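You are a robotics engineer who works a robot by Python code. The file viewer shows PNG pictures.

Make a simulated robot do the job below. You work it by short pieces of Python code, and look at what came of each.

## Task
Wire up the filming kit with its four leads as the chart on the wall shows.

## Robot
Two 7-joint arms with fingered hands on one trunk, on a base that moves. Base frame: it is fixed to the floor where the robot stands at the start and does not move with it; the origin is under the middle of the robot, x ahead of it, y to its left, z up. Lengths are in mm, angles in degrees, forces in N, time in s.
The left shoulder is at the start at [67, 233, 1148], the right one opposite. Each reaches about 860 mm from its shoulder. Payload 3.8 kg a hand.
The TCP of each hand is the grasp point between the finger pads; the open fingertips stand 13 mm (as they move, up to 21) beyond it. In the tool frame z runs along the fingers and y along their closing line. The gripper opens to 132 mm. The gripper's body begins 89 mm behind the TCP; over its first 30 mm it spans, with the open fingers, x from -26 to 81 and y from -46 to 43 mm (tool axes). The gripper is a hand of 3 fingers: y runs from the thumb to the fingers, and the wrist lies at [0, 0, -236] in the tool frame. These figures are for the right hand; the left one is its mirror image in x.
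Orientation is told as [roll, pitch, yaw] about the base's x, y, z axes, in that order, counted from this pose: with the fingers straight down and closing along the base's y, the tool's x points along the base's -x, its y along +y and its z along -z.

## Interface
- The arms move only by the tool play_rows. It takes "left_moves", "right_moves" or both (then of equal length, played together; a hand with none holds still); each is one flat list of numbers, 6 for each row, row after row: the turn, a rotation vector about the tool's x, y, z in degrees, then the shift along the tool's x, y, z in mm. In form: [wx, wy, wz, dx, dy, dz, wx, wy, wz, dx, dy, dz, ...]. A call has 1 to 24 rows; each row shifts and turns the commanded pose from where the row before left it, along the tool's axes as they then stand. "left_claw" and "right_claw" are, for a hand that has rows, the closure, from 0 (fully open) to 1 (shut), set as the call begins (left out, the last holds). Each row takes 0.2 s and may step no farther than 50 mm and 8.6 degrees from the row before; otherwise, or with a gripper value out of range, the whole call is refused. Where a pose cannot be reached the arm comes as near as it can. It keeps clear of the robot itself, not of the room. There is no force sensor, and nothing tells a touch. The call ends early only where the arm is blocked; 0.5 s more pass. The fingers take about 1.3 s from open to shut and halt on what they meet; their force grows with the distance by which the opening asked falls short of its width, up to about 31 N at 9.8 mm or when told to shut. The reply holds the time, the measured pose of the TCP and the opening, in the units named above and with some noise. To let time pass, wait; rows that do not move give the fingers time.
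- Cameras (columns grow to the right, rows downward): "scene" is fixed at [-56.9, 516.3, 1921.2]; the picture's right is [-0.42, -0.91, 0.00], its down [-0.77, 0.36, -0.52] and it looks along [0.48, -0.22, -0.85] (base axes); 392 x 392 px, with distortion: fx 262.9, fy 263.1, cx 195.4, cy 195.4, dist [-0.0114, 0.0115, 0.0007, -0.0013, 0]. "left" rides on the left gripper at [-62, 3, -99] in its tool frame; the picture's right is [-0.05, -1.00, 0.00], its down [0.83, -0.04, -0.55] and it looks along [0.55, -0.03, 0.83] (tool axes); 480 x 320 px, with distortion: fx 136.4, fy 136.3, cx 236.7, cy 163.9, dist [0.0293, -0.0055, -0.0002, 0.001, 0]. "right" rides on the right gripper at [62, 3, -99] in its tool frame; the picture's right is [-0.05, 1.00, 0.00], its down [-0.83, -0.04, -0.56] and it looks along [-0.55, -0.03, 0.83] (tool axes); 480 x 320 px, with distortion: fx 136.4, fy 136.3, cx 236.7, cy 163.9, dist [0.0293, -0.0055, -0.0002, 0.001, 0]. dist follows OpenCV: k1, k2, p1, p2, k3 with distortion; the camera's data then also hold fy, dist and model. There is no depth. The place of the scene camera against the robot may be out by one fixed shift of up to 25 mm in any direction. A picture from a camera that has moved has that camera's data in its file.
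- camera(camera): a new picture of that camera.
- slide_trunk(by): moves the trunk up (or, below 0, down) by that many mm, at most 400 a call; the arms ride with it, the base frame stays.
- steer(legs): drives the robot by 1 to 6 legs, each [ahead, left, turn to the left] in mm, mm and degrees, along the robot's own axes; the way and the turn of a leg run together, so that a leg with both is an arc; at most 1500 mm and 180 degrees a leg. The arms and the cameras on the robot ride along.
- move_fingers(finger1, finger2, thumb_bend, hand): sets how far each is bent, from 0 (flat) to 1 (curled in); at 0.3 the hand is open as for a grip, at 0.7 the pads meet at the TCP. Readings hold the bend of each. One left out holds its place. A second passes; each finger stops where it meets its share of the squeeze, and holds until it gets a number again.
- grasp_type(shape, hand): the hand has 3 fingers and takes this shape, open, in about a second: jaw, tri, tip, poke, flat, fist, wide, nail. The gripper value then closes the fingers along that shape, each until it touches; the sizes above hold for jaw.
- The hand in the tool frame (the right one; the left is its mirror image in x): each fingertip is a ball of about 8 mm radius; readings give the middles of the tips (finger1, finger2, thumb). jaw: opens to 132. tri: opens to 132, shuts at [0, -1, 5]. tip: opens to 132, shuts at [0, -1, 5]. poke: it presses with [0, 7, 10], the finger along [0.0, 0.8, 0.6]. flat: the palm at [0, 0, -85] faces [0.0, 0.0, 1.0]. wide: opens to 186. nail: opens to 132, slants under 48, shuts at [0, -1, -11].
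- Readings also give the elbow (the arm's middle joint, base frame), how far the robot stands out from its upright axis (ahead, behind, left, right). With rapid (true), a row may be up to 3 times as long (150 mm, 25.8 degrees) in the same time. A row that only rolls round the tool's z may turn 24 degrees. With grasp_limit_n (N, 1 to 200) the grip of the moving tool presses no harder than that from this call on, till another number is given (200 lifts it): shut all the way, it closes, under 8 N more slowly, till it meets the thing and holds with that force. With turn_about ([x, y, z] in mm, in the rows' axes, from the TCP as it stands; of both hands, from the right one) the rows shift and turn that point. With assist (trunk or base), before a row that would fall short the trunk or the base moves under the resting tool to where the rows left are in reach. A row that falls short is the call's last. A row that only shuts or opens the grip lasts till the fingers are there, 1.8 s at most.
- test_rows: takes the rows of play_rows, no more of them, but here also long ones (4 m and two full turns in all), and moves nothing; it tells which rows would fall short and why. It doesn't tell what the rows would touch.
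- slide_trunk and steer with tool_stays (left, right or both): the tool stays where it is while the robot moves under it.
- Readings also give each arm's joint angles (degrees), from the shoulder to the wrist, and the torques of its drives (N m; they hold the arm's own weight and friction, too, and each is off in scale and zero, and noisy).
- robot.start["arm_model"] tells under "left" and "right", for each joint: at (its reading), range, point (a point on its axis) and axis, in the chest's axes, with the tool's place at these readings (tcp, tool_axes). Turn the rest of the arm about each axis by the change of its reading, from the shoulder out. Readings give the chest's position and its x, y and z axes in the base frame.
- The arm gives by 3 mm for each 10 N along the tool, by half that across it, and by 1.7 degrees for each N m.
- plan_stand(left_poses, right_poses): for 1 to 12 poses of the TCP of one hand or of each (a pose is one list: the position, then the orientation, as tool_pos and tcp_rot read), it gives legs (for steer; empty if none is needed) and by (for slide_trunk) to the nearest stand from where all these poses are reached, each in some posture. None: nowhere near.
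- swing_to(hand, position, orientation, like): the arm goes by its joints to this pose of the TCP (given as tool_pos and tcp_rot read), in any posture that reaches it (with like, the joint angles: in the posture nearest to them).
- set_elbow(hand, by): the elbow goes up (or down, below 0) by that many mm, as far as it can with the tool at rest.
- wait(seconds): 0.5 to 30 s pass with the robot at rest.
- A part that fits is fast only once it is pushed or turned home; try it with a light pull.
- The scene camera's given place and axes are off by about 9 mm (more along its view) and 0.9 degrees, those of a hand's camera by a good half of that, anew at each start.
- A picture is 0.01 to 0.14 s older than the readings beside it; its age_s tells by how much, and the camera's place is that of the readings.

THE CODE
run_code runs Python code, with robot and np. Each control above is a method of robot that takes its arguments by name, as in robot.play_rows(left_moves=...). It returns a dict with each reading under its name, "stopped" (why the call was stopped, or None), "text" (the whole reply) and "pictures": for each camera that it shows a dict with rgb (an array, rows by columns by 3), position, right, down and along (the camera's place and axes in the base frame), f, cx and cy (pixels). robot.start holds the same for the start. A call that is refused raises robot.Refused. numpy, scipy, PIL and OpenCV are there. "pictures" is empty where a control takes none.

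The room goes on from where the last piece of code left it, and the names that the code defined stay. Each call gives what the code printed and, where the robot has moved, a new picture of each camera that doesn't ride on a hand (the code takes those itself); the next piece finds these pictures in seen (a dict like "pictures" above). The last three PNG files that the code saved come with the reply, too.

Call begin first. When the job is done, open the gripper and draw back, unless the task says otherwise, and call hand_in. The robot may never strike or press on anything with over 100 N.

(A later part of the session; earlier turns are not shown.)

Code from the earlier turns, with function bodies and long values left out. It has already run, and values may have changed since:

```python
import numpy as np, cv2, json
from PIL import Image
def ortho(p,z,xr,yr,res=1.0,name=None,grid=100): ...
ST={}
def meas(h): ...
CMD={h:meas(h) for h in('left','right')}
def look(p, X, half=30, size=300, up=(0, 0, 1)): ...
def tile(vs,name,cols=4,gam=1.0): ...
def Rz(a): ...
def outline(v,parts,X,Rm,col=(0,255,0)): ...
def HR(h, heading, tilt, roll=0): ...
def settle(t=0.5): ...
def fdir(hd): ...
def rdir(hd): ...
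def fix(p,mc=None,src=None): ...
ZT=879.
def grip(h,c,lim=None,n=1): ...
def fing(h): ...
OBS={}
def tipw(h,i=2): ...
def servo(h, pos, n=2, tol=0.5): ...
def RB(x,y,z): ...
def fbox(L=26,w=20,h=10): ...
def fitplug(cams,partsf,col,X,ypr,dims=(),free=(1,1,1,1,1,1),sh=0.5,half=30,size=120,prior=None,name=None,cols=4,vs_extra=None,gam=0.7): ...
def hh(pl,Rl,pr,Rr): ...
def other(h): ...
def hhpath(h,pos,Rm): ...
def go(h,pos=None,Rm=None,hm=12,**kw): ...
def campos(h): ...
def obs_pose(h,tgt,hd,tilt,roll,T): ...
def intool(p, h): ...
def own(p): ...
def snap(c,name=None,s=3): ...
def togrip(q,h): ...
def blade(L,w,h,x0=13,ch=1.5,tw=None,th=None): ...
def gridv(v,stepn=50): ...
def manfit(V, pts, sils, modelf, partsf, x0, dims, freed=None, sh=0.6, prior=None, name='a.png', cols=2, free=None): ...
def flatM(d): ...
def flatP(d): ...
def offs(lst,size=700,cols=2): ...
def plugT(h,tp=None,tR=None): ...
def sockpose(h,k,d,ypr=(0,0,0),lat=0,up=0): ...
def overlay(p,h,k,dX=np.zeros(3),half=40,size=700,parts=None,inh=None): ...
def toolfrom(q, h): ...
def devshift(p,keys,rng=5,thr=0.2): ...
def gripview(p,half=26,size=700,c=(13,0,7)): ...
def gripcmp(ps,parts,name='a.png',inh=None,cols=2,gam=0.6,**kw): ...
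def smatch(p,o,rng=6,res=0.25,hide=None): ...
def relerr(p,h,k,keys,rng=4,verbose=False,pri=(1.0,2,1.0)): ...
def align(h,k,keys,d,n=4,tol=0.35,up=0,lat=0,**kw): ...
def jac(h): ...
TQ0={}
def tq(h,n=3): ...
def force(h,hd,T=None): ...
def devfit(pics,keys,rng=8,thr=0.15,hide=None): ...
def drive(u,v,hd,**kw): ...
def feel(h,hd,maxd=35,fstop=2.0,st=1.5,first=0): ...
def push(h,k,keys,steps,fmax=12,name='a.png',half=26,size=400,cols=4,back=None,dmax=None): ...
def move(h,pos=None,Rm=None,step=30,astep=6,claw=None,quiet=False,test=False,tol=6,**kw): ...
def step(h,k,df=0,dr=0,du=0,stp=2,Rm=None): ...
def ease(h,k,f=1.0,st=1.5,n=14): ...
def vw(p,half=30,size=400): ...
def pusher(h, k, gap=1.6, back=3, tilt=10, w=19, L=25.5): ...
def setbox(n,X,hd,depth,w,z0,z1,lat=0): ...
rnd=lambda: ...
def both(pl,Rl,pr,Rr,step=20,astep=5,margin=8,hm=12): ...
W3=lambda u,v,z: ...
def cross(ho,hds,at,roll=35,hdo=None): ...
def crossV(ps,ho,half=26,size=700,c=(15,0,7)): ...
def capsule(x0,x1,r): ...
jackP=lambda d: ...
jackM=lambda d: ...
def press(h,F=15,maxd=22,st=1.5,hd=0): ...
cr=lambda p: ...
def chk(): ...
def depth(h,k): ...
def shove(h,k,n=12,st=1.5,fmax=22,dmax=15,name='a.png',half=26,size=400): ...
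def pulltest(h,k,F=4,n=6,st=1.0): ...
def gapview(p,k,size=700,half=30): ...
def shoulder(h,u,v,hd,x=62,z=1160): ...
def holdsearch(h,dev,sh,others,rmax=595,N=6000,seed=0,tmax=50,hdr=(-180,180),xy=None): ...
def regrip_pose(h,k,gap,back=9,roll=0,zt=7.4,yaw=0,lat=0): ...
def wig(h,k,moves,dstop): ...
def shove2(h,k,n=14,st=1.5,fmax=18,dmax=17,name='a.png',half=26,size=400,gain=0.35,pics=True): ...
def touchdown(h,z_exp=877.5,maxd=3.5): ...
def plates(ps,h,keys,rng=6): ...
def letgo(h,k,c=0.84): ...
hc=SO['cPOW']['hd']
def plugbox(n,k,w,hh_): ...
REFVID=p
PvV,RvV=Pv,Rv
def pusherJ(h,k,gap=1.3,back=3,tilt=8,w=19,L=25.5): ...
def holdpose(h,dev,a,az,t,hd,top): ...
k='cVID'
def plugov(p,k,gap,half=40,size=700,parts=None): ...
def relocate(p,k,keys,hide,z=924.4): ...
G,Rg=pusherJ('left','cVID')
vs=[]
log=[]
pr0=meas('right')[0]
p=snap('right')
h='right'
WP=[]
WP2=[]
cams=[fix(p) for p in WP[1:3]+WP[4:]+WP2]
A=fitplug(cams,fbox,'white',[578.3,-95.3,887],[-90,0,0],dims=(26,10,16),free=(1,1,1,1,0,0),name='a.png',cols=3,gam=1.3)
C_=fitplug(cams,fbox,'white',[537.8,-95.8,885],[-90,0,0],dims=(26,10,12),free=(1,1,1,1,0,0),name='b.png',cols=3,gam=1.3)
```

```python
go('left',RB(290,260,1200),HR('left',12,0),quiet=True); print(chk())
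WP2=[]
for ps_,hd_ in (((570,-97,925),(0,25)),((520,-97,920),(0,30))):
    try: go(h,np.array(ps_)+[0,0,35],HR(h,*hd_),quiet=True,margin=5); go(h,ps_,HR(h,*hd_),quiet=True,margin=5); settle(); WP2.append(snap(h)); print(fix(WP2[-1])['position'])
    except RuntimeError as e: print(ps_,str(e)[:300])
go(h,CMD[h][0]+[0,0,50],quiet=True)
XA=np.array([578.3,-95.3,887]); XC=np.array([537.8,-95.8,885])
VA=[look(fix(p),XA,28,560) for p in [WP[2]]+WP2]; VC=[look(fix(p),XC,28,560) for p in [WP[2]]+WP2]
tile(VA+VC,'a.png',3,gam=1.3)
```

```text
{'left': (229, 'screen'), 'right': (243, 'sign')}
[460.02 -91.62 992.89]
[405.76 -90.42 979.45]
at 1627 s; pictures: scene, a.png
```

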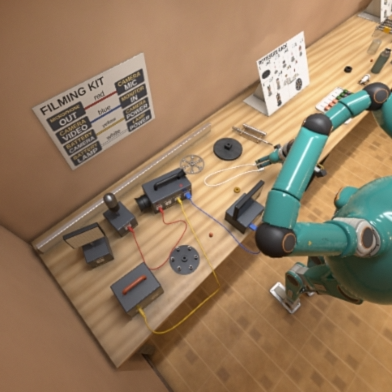

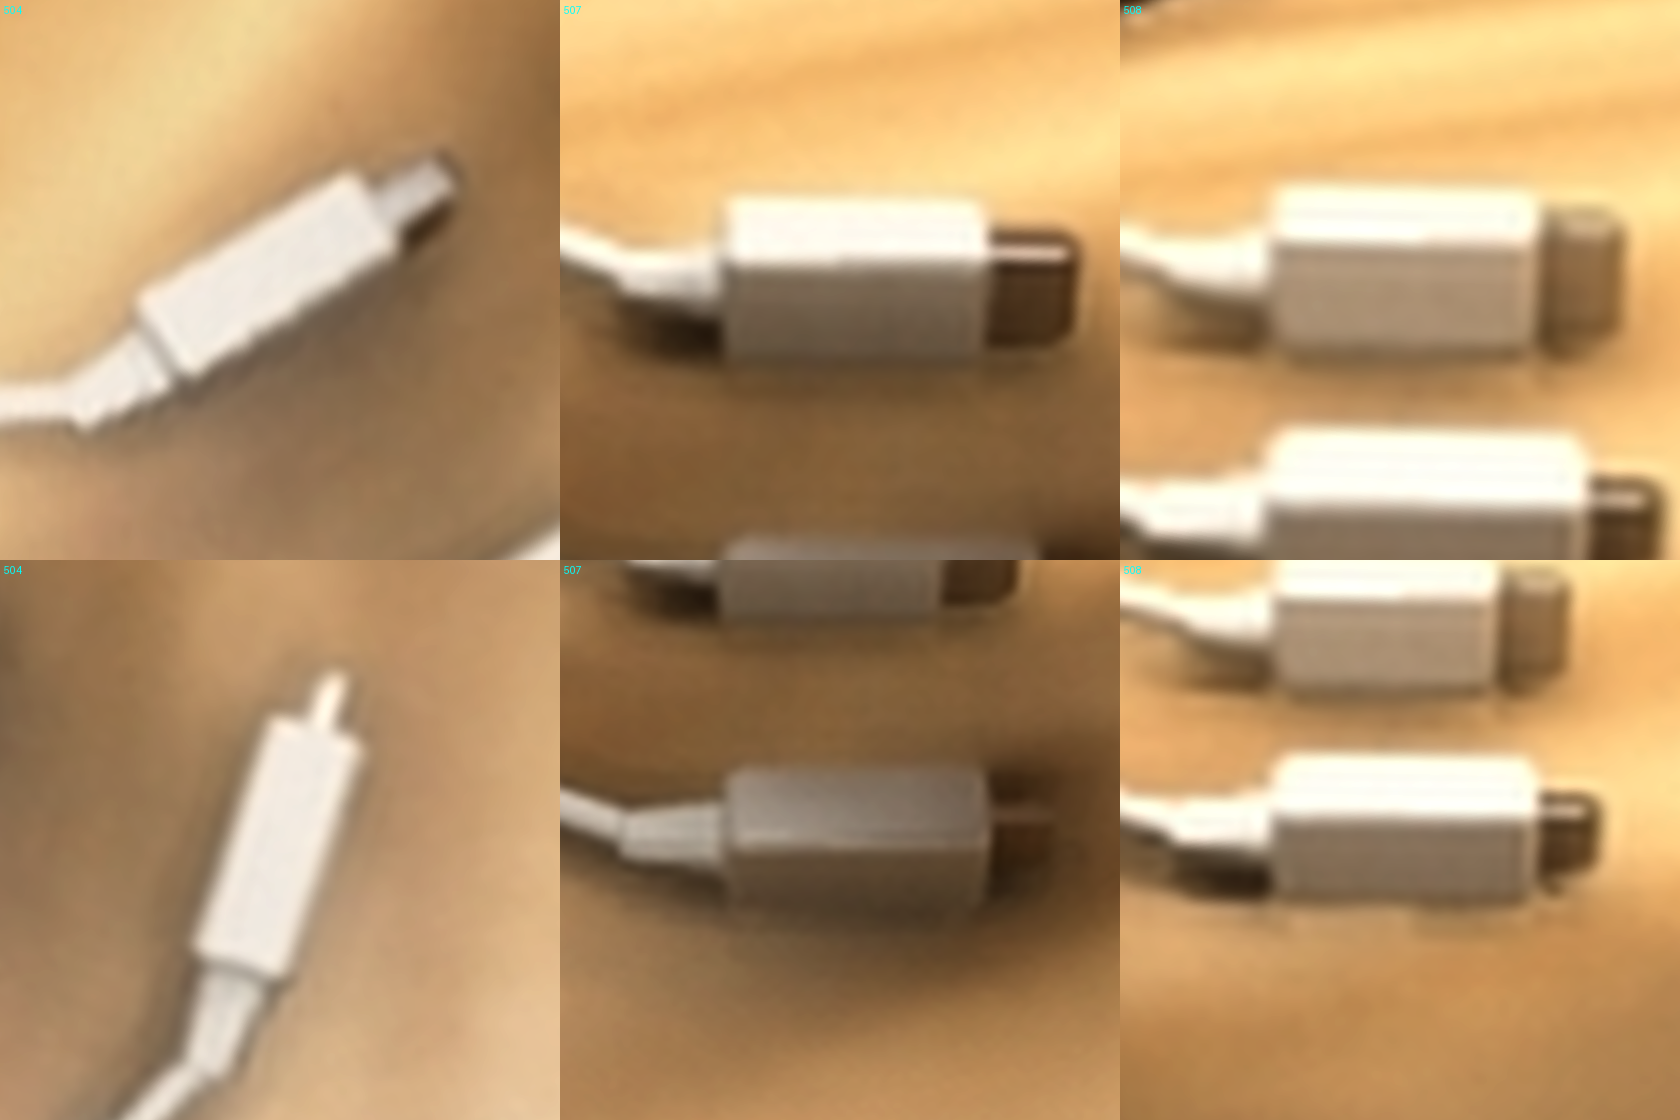

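```python
grip(h,0.55); fing(h)
def tipover(h,X,sgn,ztop,Rt,pathrel=((3,0.6),(6,1.0),(9,1.0),(12,0.5),(15,-0.5)),name='a.png'):
    th=np.array(ST[h+'_fingertips'][2]); B=np.r_[X[:2],ztop+8]; d=np.array([sgn,0,0.]); P=B-Rt@th
    go(h,P+[0,0,25],Rt,quiet=True,margin=3); servo(h,P+[0,0,25]); move(h,CMD[h][0]-[0,0,19],step=5,quiet=True); servo(h,P+[0,0,6]); TQ0[h]=tq(h,2); log=[]
    for i in range(12):
        move(h,CMD[h][0]-[0,0,0.8],quiet=True); Fz=force(h,0)[2]; log.append((round(float(tipw(h)[2]-879),1),round(float(Fz),1)))
        if Fz<-2.6: break
    print(log,tipw(h)-B); vs=[look(fix(snap(h)),X,34,400)]; P0=CMD[h][0].copy()
    for s_,z_ in pathrel:
        move(h,P0+s_*d+[0,0,z_],step=1.5,quiet=True); vs.append(look(fix(snap(h)),X,34,400))
    move(h,CMD[h][0]+[0,0,25],step=4,quiet=True); settle(1); p=snap(h); vs.append(look(fix(p),X,34,400))
    tile(vs,name,4,gam=1.2); return p
Rt=HR(h,0,0,9)
p=tipover(h,np.array([537.8,-95.8,885]),-1,891.5,Rt)
```

```text
right jaw open 58.5 bend [0.52, 0.52, 0.52] tips [[12.5, 36.4, 5.6], [-12.0, 37.2, 5.1], [-0.5, -38.7, 4.5]]
[(24.1, -1.1), (23.9, 0.5), (23.9, -0.1), (23.8, -2.6), (23.7, -4.6)] [-0.63  0.86  3.17]
at 1644 s; pictures: scene, a.png
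```

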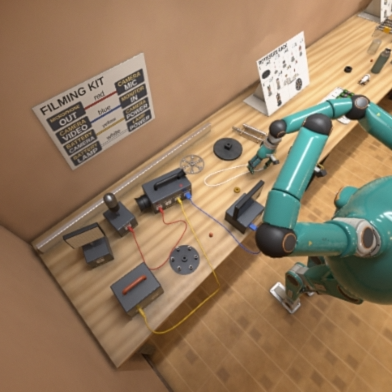

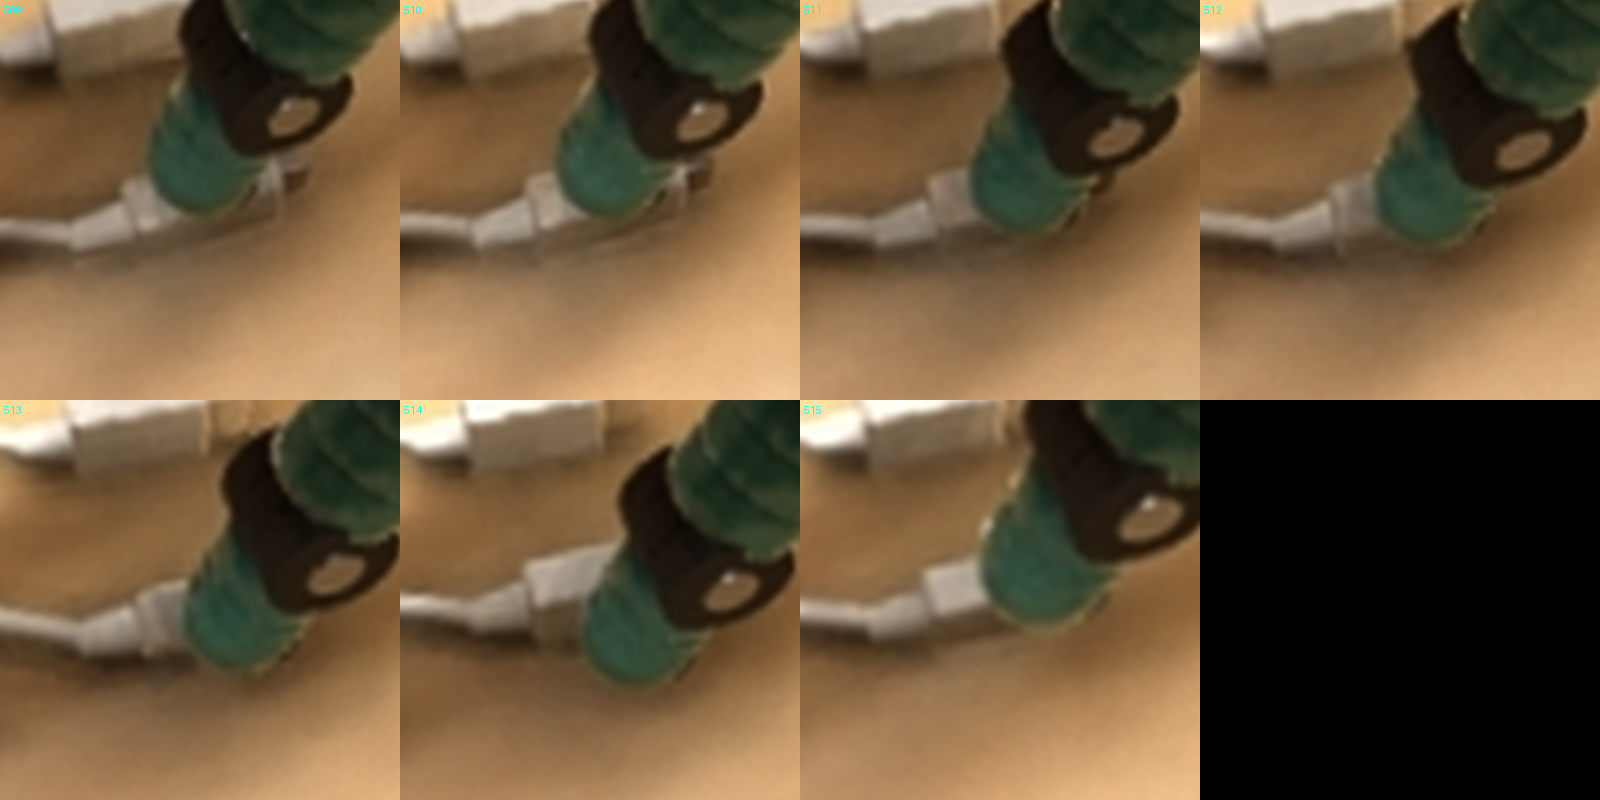

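```python
move(h,CMD[h][0]+[0,0,30],quiet=True); grip(h,0.0); settle(); fing(h); p=snap(h)
tile([outline(look(fix(p),XC,28,560),fbox(26,9.5,12.5),XC,Rz(-94))],'b.png',1)
Rt=HR(h,0,0,4)
p=tipover(h,np.array([538.3,-95.8,885]),-1,891.5,Rt,pathrel=((3,0.4),(6,0.7),(9,0.6),(12,0),(15,-1.2),(18,-2.5)))
```

```text
right jaw open 131.8 bend [0.3, 0.3, 0.3] tips [[12.3, 74.4, 6.6], [-12.1, 73.9, 4.6], [0.2, -74.5, 4.6]]
[(25.9, 0.2), (25.6, -1.4), (24.3, -2.0), (23.7, -0.8), (23.7, 0.1), (22.4, -0.8), (21.4, -0.7), (21.2, -1.4), (21.2, -2.1), (21.3, -3.1)] [ 1.03 -2.27  0.75]
at 1665 s; pictures: scene, b.png, a.png
```

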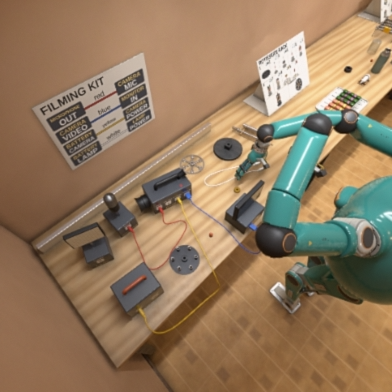

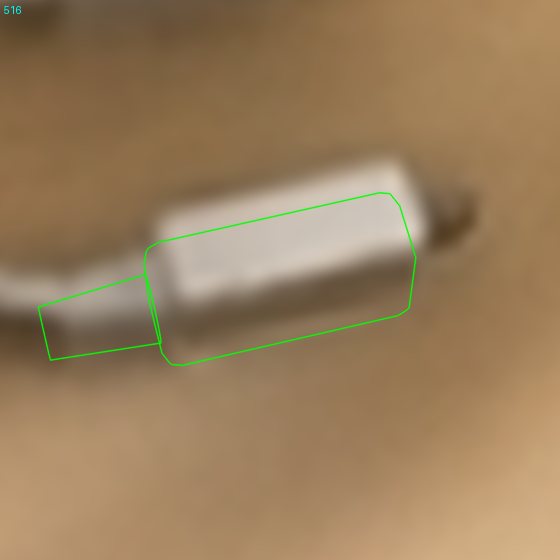

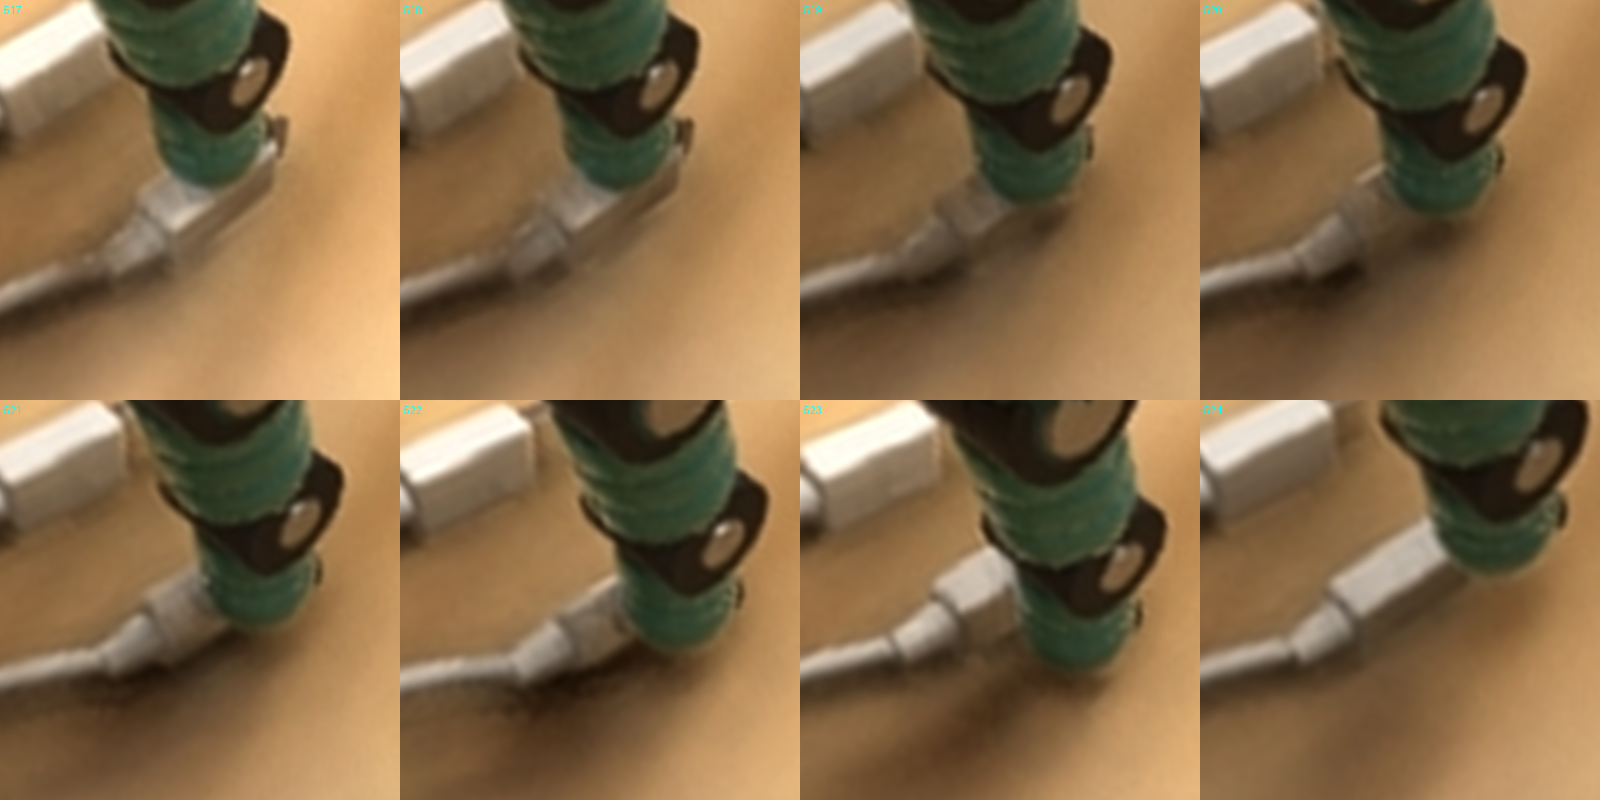

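```python
def wlook(h='right',name='a.png',c=(560,-96)):
    go(h,[c[0]+62,c[1]-3,965],HR(h,0,0),quiet=True,margin=5); settle(); p=snap(h)
    go(h,[c[0]+10,c[1],940],HR(h,0,25),quiet=True,margin=5); settle(); q=snap(h)
    I=ortho(fix(p),888,(c[0]-60,c[0]+60),(c[1]-50,c[1]+70),res=0.17,grid=10)
    v=look(fix(q),[c[0],c[1],885],50,I.width)
    tile([np.asarray(I),v['rgb'][:I.height]],name,2,gam=1.2); return p,q
p,q=wlook()
```

```text
at 1669 s; pictures: scene, a.png
```

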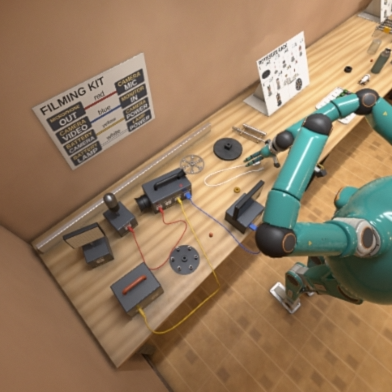

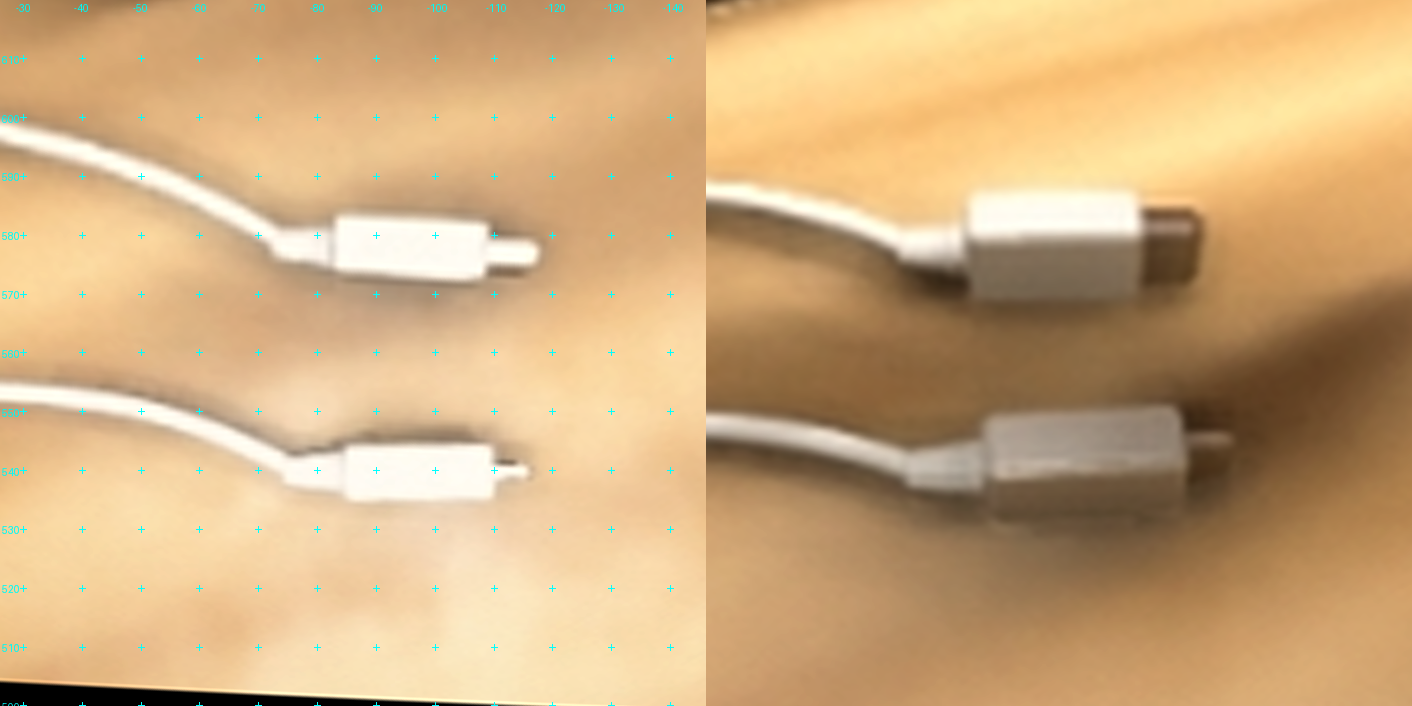

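```python
p=tipover(h,np.array([540.1+2.7,-97,885]),-1,891.5,Rt,pathrel=((4,1.0),(8,1.5),(11,1.2),(14,0.2),(17,-1.5),(19,-3.2),(20,-4.5)))
p,q=wlook(name='b.png')
```

```text
[(25.8, -0.4), (24.9, -0.9), (24.8, 0.1), (23.4, -1.1), (23.4, 0.7), (23.1, -1.4), (22.9, -1.6), (21.6, -1.4), (21.8, -4.4)] [-0.95 -0.21  1.3 ]
at 1690 s; pictures: scene, a.png, b.png
```

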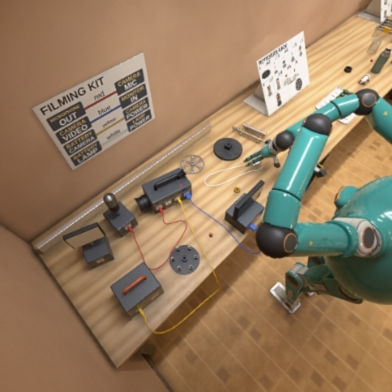

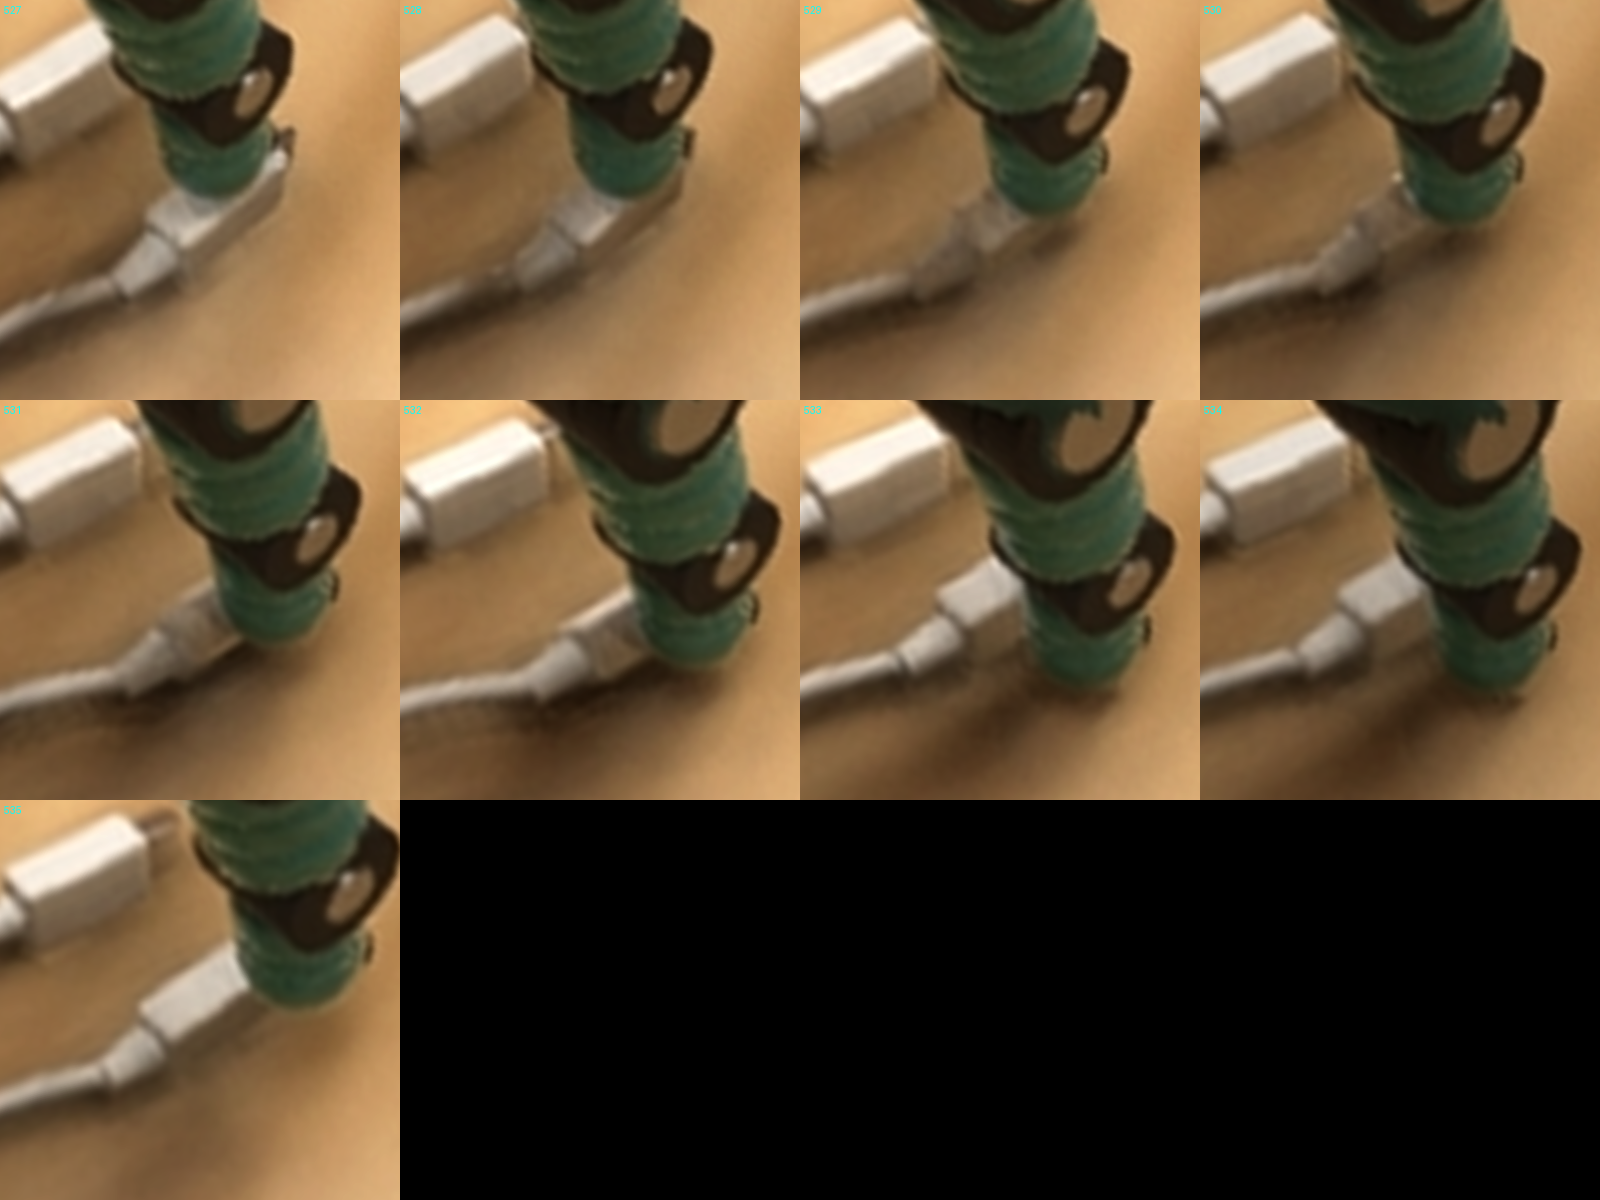

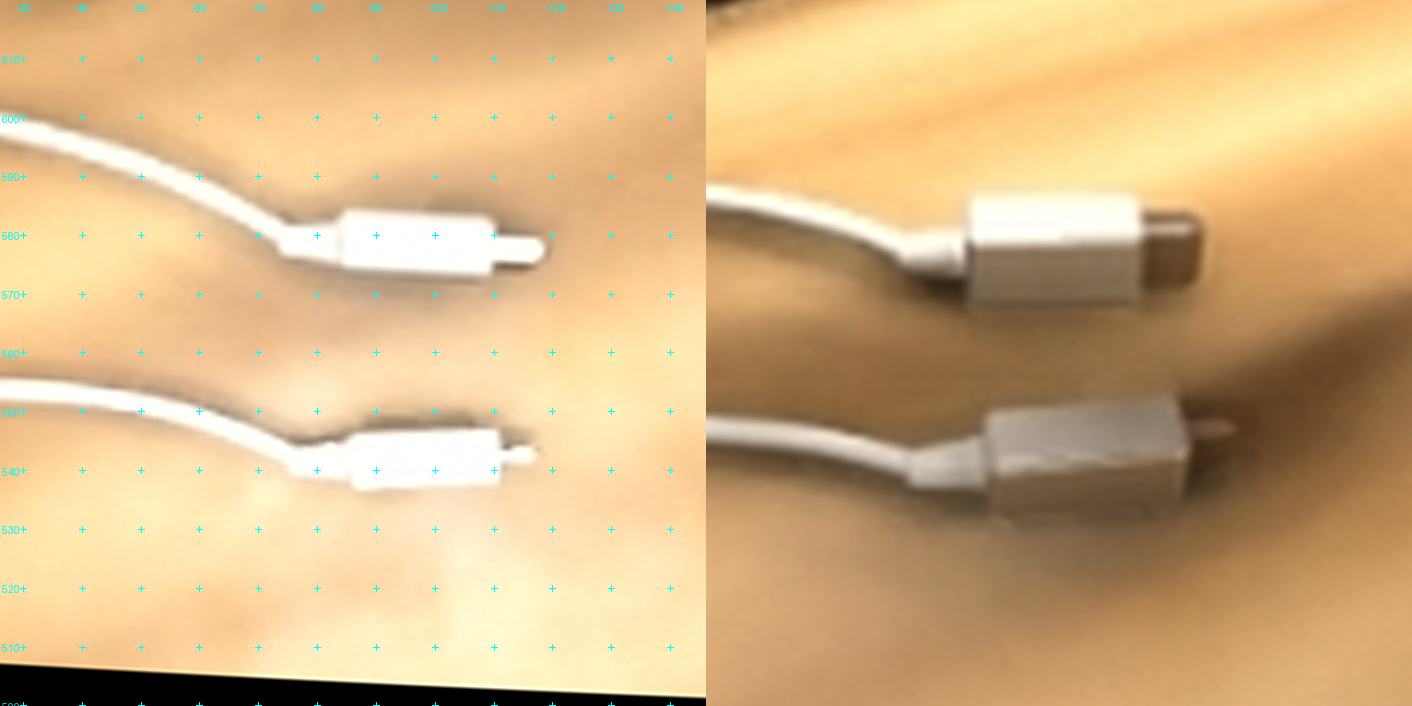

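```python
p=tipover(h,np.array([541.7+3.2,-97,885]),-1,891.5,Rt,pathrel=((3,-0.3),(6,-0.3),(9,-0.3),(12,-0.8),(14,-1.8),(15,-3.2),(15.5,-4.5),(15.5,-5.5)))
p,q=wlook(name='b.png')
```

```text
[(24.9, -0.9), (24.0, -0.2), (23.5, 0.7), (21.8, -0.4), (21.9, -0.4), (21.4, -2.6)] [-1.1  -0.42  0.87]
at 1710 s; pictures: scene, a.png, b.png
```

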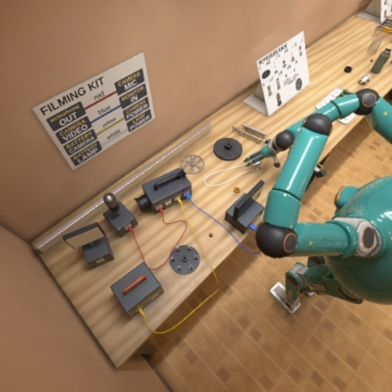

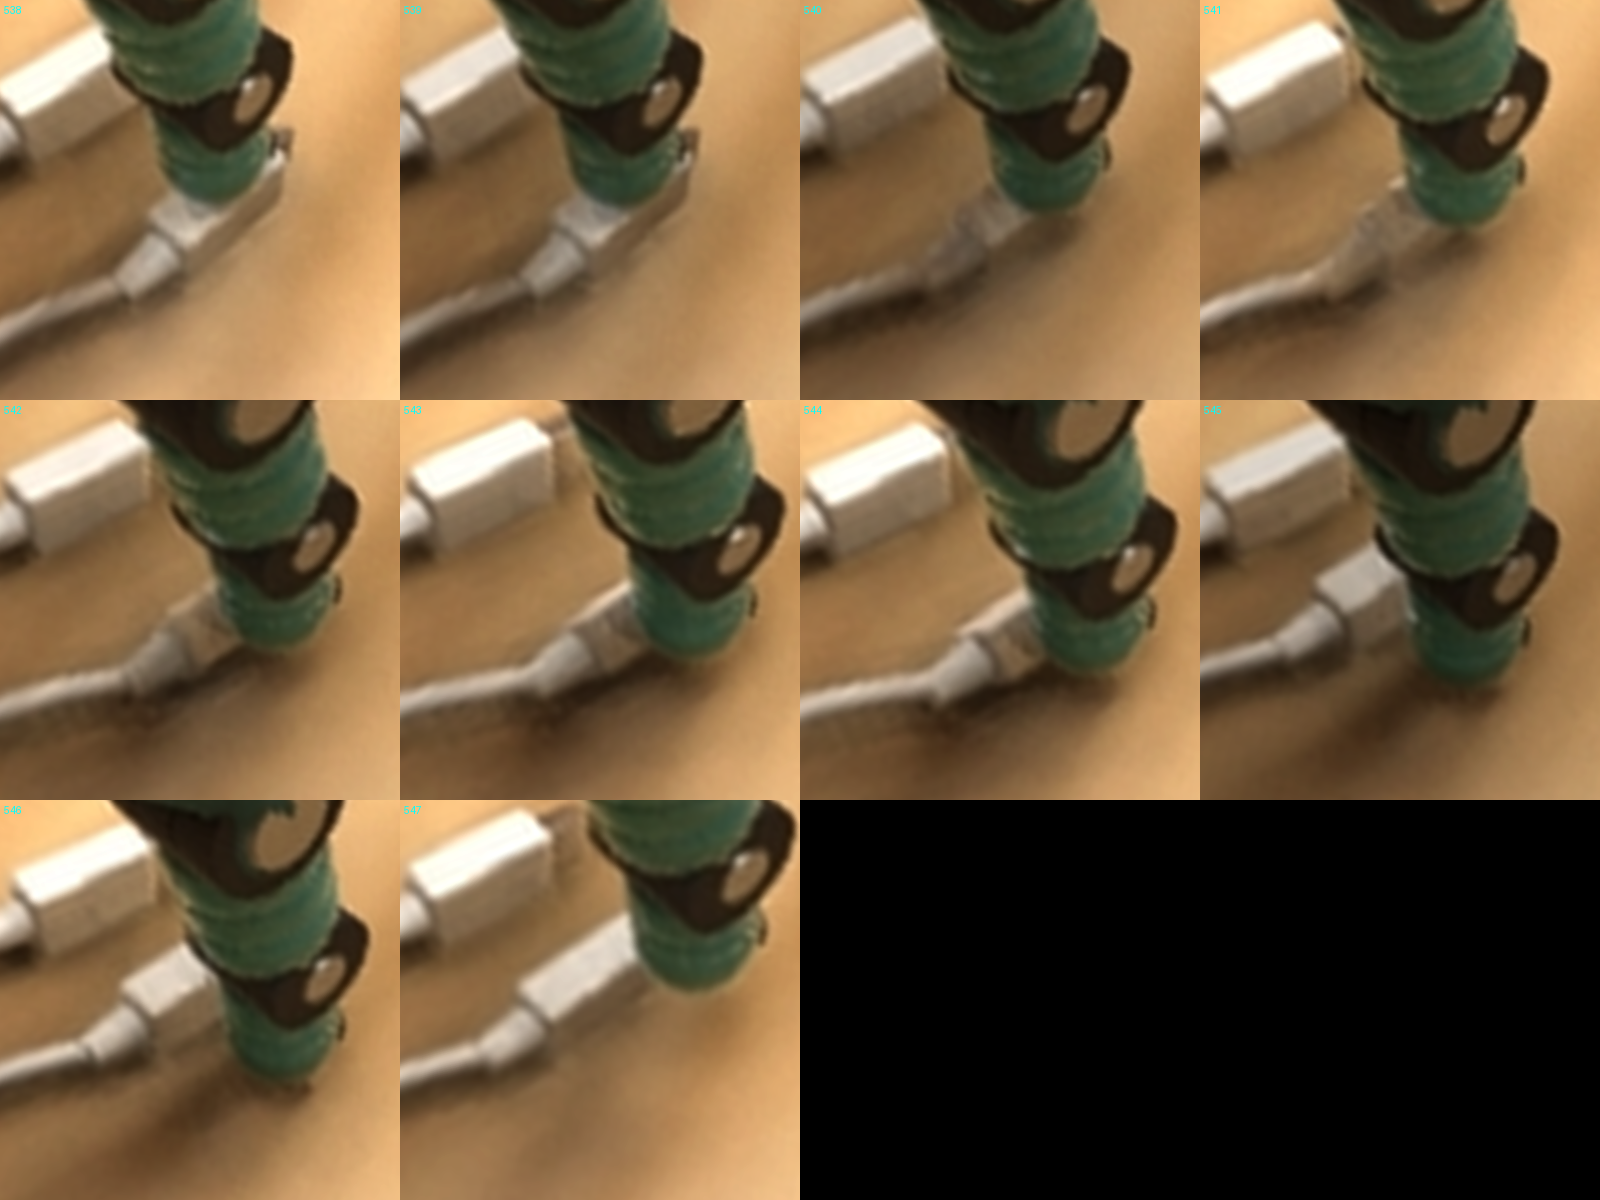

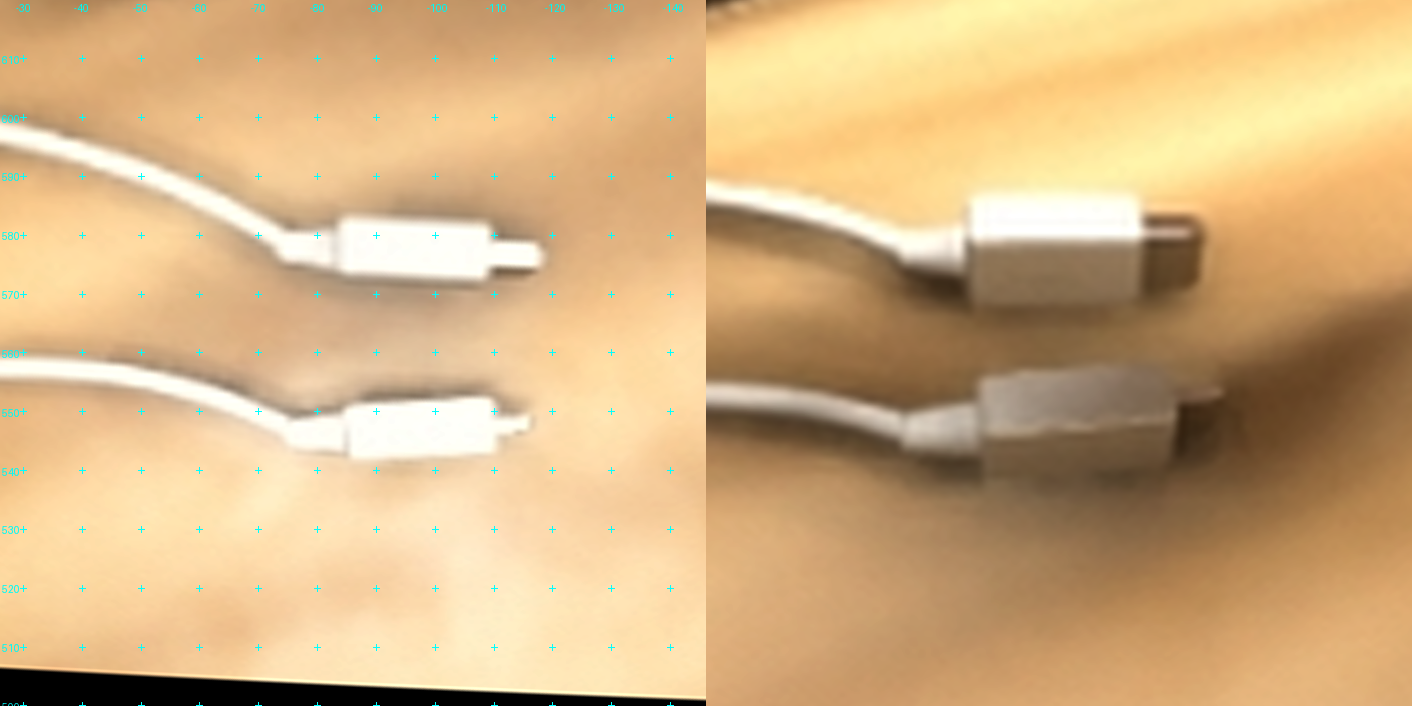

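```python
import inspect
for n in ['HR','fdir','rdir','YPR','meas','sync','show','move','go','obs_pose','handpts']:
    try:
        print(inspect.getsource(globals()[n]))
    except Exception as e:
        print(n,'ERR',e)
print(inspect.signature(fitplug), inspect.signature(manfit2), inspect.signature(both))
print(list(OBS.keys()))
p=snap('right'); sc=snap('scene')
ortho(fix(sc),882,(300,800),(-250,350),res=0.7,name='b.png',grid=50)
Image.fromarray(np.asarray(p['rgb']).astype(np.uint8)).resize((1440,960),Image.LANCZOS).save('a.png')
```

```text
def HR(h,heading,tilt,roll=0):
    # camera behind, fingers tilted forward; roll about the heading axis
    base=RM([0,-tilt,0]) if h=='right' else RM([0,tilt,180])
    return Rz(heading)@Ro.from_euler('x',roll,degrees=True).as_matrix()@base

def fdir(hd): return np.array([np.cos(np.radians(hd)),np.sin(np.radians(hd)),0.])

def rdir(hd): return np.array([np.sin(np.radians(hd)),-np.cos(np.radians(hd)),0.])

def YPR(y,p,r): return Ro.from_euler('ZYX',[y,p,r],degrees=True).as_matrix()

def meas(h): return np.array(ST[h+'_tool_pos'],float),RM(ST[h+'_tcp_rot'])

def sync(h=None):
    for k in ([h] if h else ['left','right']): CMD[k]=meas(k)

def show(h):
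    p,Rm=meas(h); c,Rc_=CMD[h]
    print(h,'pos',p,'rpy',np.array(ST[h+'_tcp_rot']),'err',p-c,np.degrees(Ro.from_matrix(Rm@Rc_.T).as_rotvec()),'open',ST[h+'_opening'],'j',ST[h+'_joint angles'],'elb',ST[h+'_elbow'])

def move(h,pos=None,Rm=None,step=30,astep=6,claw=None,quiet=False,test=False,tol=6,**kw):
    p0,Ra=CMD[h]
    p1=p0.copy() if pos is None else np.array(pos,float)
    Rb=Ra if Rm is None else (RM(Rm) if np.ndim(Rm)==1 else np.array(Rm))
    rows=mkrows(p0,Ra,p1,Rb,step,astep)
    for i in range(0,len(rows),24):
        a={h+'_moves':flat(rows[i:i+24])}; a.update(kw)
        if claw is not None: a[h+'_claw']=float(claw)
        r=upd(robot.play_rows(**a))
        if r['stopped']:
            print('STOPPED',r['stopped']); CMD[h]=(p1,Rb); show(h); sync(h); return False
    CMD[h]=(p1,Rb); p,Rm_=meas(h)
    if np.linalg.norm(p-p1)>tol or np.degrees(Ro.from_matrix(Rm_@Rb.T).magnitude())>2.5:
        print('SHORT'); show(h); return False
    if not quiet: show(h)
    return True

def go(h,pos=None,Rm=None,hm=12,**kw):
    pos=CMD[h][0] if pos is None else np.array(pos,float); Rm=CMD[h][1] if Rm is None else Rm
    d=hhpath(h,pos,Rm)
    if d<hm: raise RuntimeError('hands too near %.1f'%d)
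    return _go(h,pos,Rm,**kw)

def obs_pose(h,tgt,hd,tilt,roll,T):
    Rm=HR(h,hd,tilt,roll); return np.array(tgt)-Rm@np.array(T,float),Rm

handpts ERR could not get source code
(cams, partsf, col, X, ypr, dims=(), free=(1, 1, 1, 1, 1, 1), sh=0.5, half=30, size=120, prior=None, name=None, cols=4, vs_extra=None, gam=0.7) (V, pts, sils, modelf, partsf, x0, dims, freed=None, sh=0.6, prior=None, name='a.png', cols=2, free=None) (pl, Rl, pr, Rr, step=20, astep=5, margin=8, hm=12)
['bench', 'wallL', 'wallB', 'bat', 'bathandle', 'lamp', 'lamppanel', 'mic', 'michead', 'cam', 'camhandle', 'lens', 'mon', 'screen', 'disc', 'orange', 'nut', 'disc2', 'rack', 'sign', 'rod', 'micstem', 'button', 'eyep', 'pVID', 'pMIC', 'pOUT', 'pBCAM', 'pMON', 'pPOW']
at 1710 s; pictures: b.png, a.png
```

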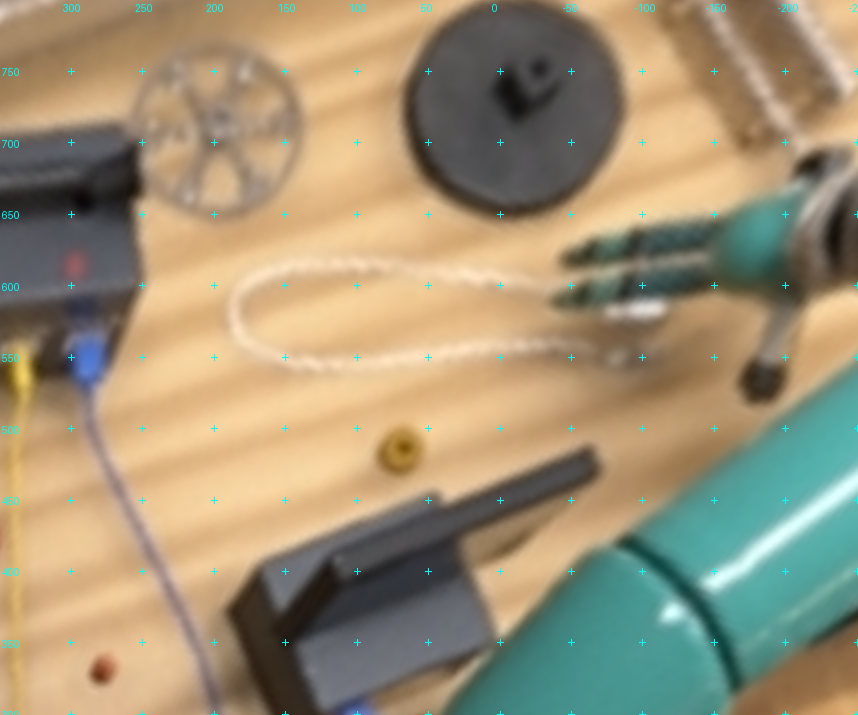

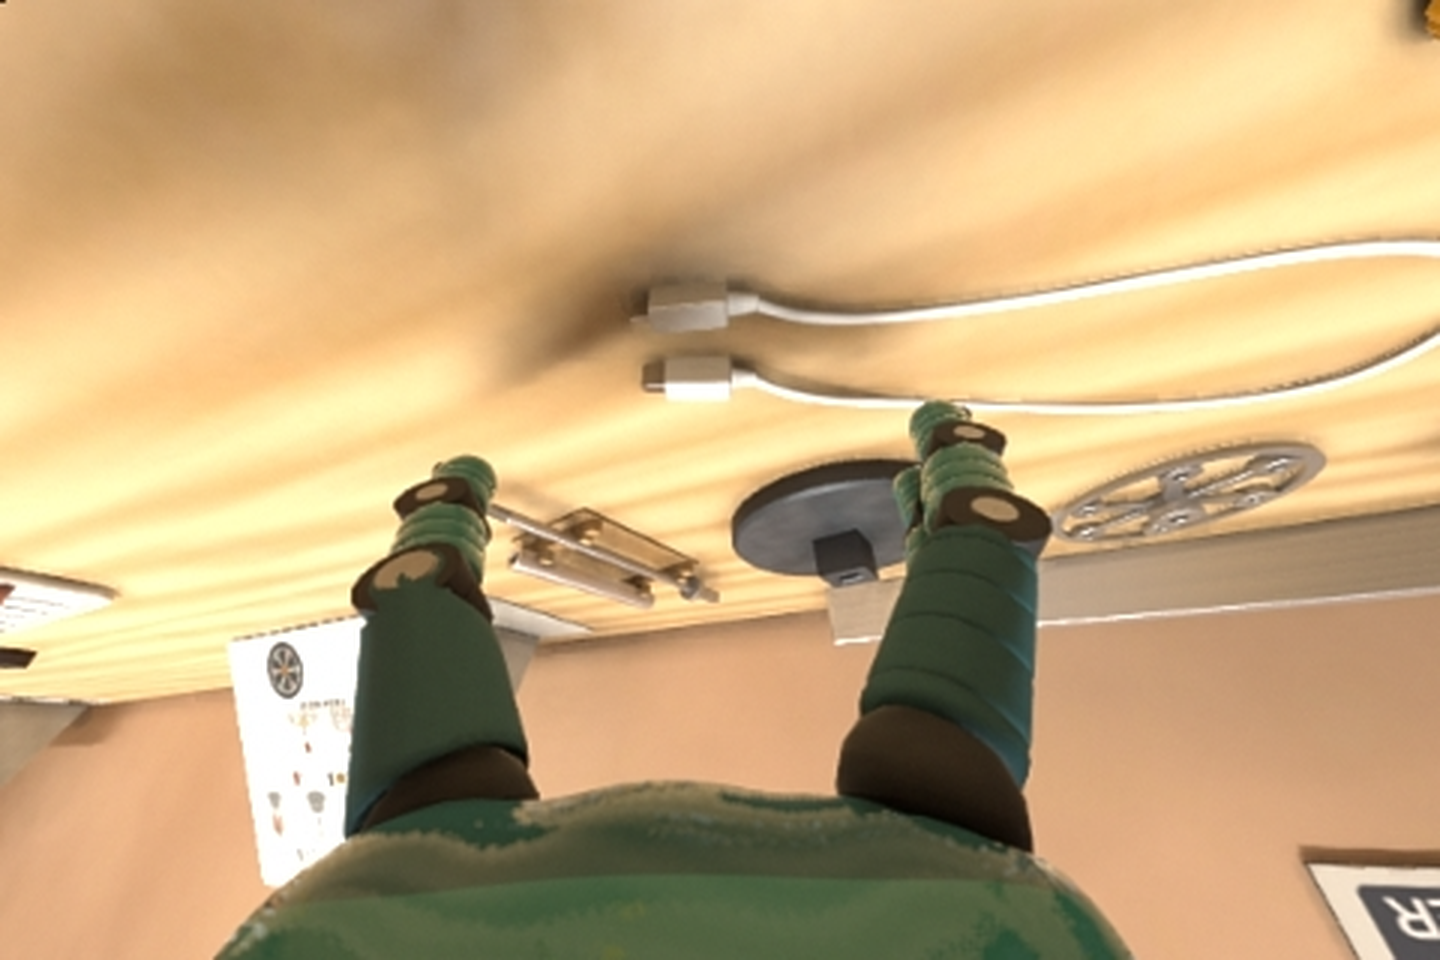

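```python
p,q=wlook()
Rt=HR('right',0,0,4); th=np.array(ST['right_fingertips'][2]); print(th)
def thumbtouch(h,xy,Rt,z0=14,fz=-2.5,n=14,st=0.7):
    th=np.array(ST[h+'_fingertips'][2]); P=np.r_[xy,ZT+z0]-Rt@th
    go(h,P+[0,0,25],Rt,quiet=True,margin=3); servo(h,P+[0,0,25]); move(h,CMD[h][0]-[0,0,25],step=5,quiet=True); servo(h,P); TQ0[h]=tq(h,2); log=[]
    for i in range(n):
        move(h,CMD[h][0]-[0,0,st],quiet=True); Fz=force(h,0)[2]; log.append((round(float((CMD[h][0]+Rt@th)[2]-ZT),1),round(float(tipw(h)[2]-ZT),1),round(float(Fz),1)))
        if Fz<fz: break
    print(log)
thumbtouch('right',[560,-135],Rt,z0=12,fz=-4)
move('right',CMD['right'][0]+[0,0,30],step=5,quiet=True)
```

```text
[ -0.2 -75.    3.6]
[(9.7, 11.4, -0.5), (9.0, 11.4, -0.5), (8.3, 9.2, -2.1), (7.6, 8.5, -1.2), (6.9, 8.4, -2.6), (6.2, 8.1, -2.9), (5.5, 8.9, -3.9), (4.8, 8.8, -5.2)]
at 1724 s; pictures: scene, a.png
```

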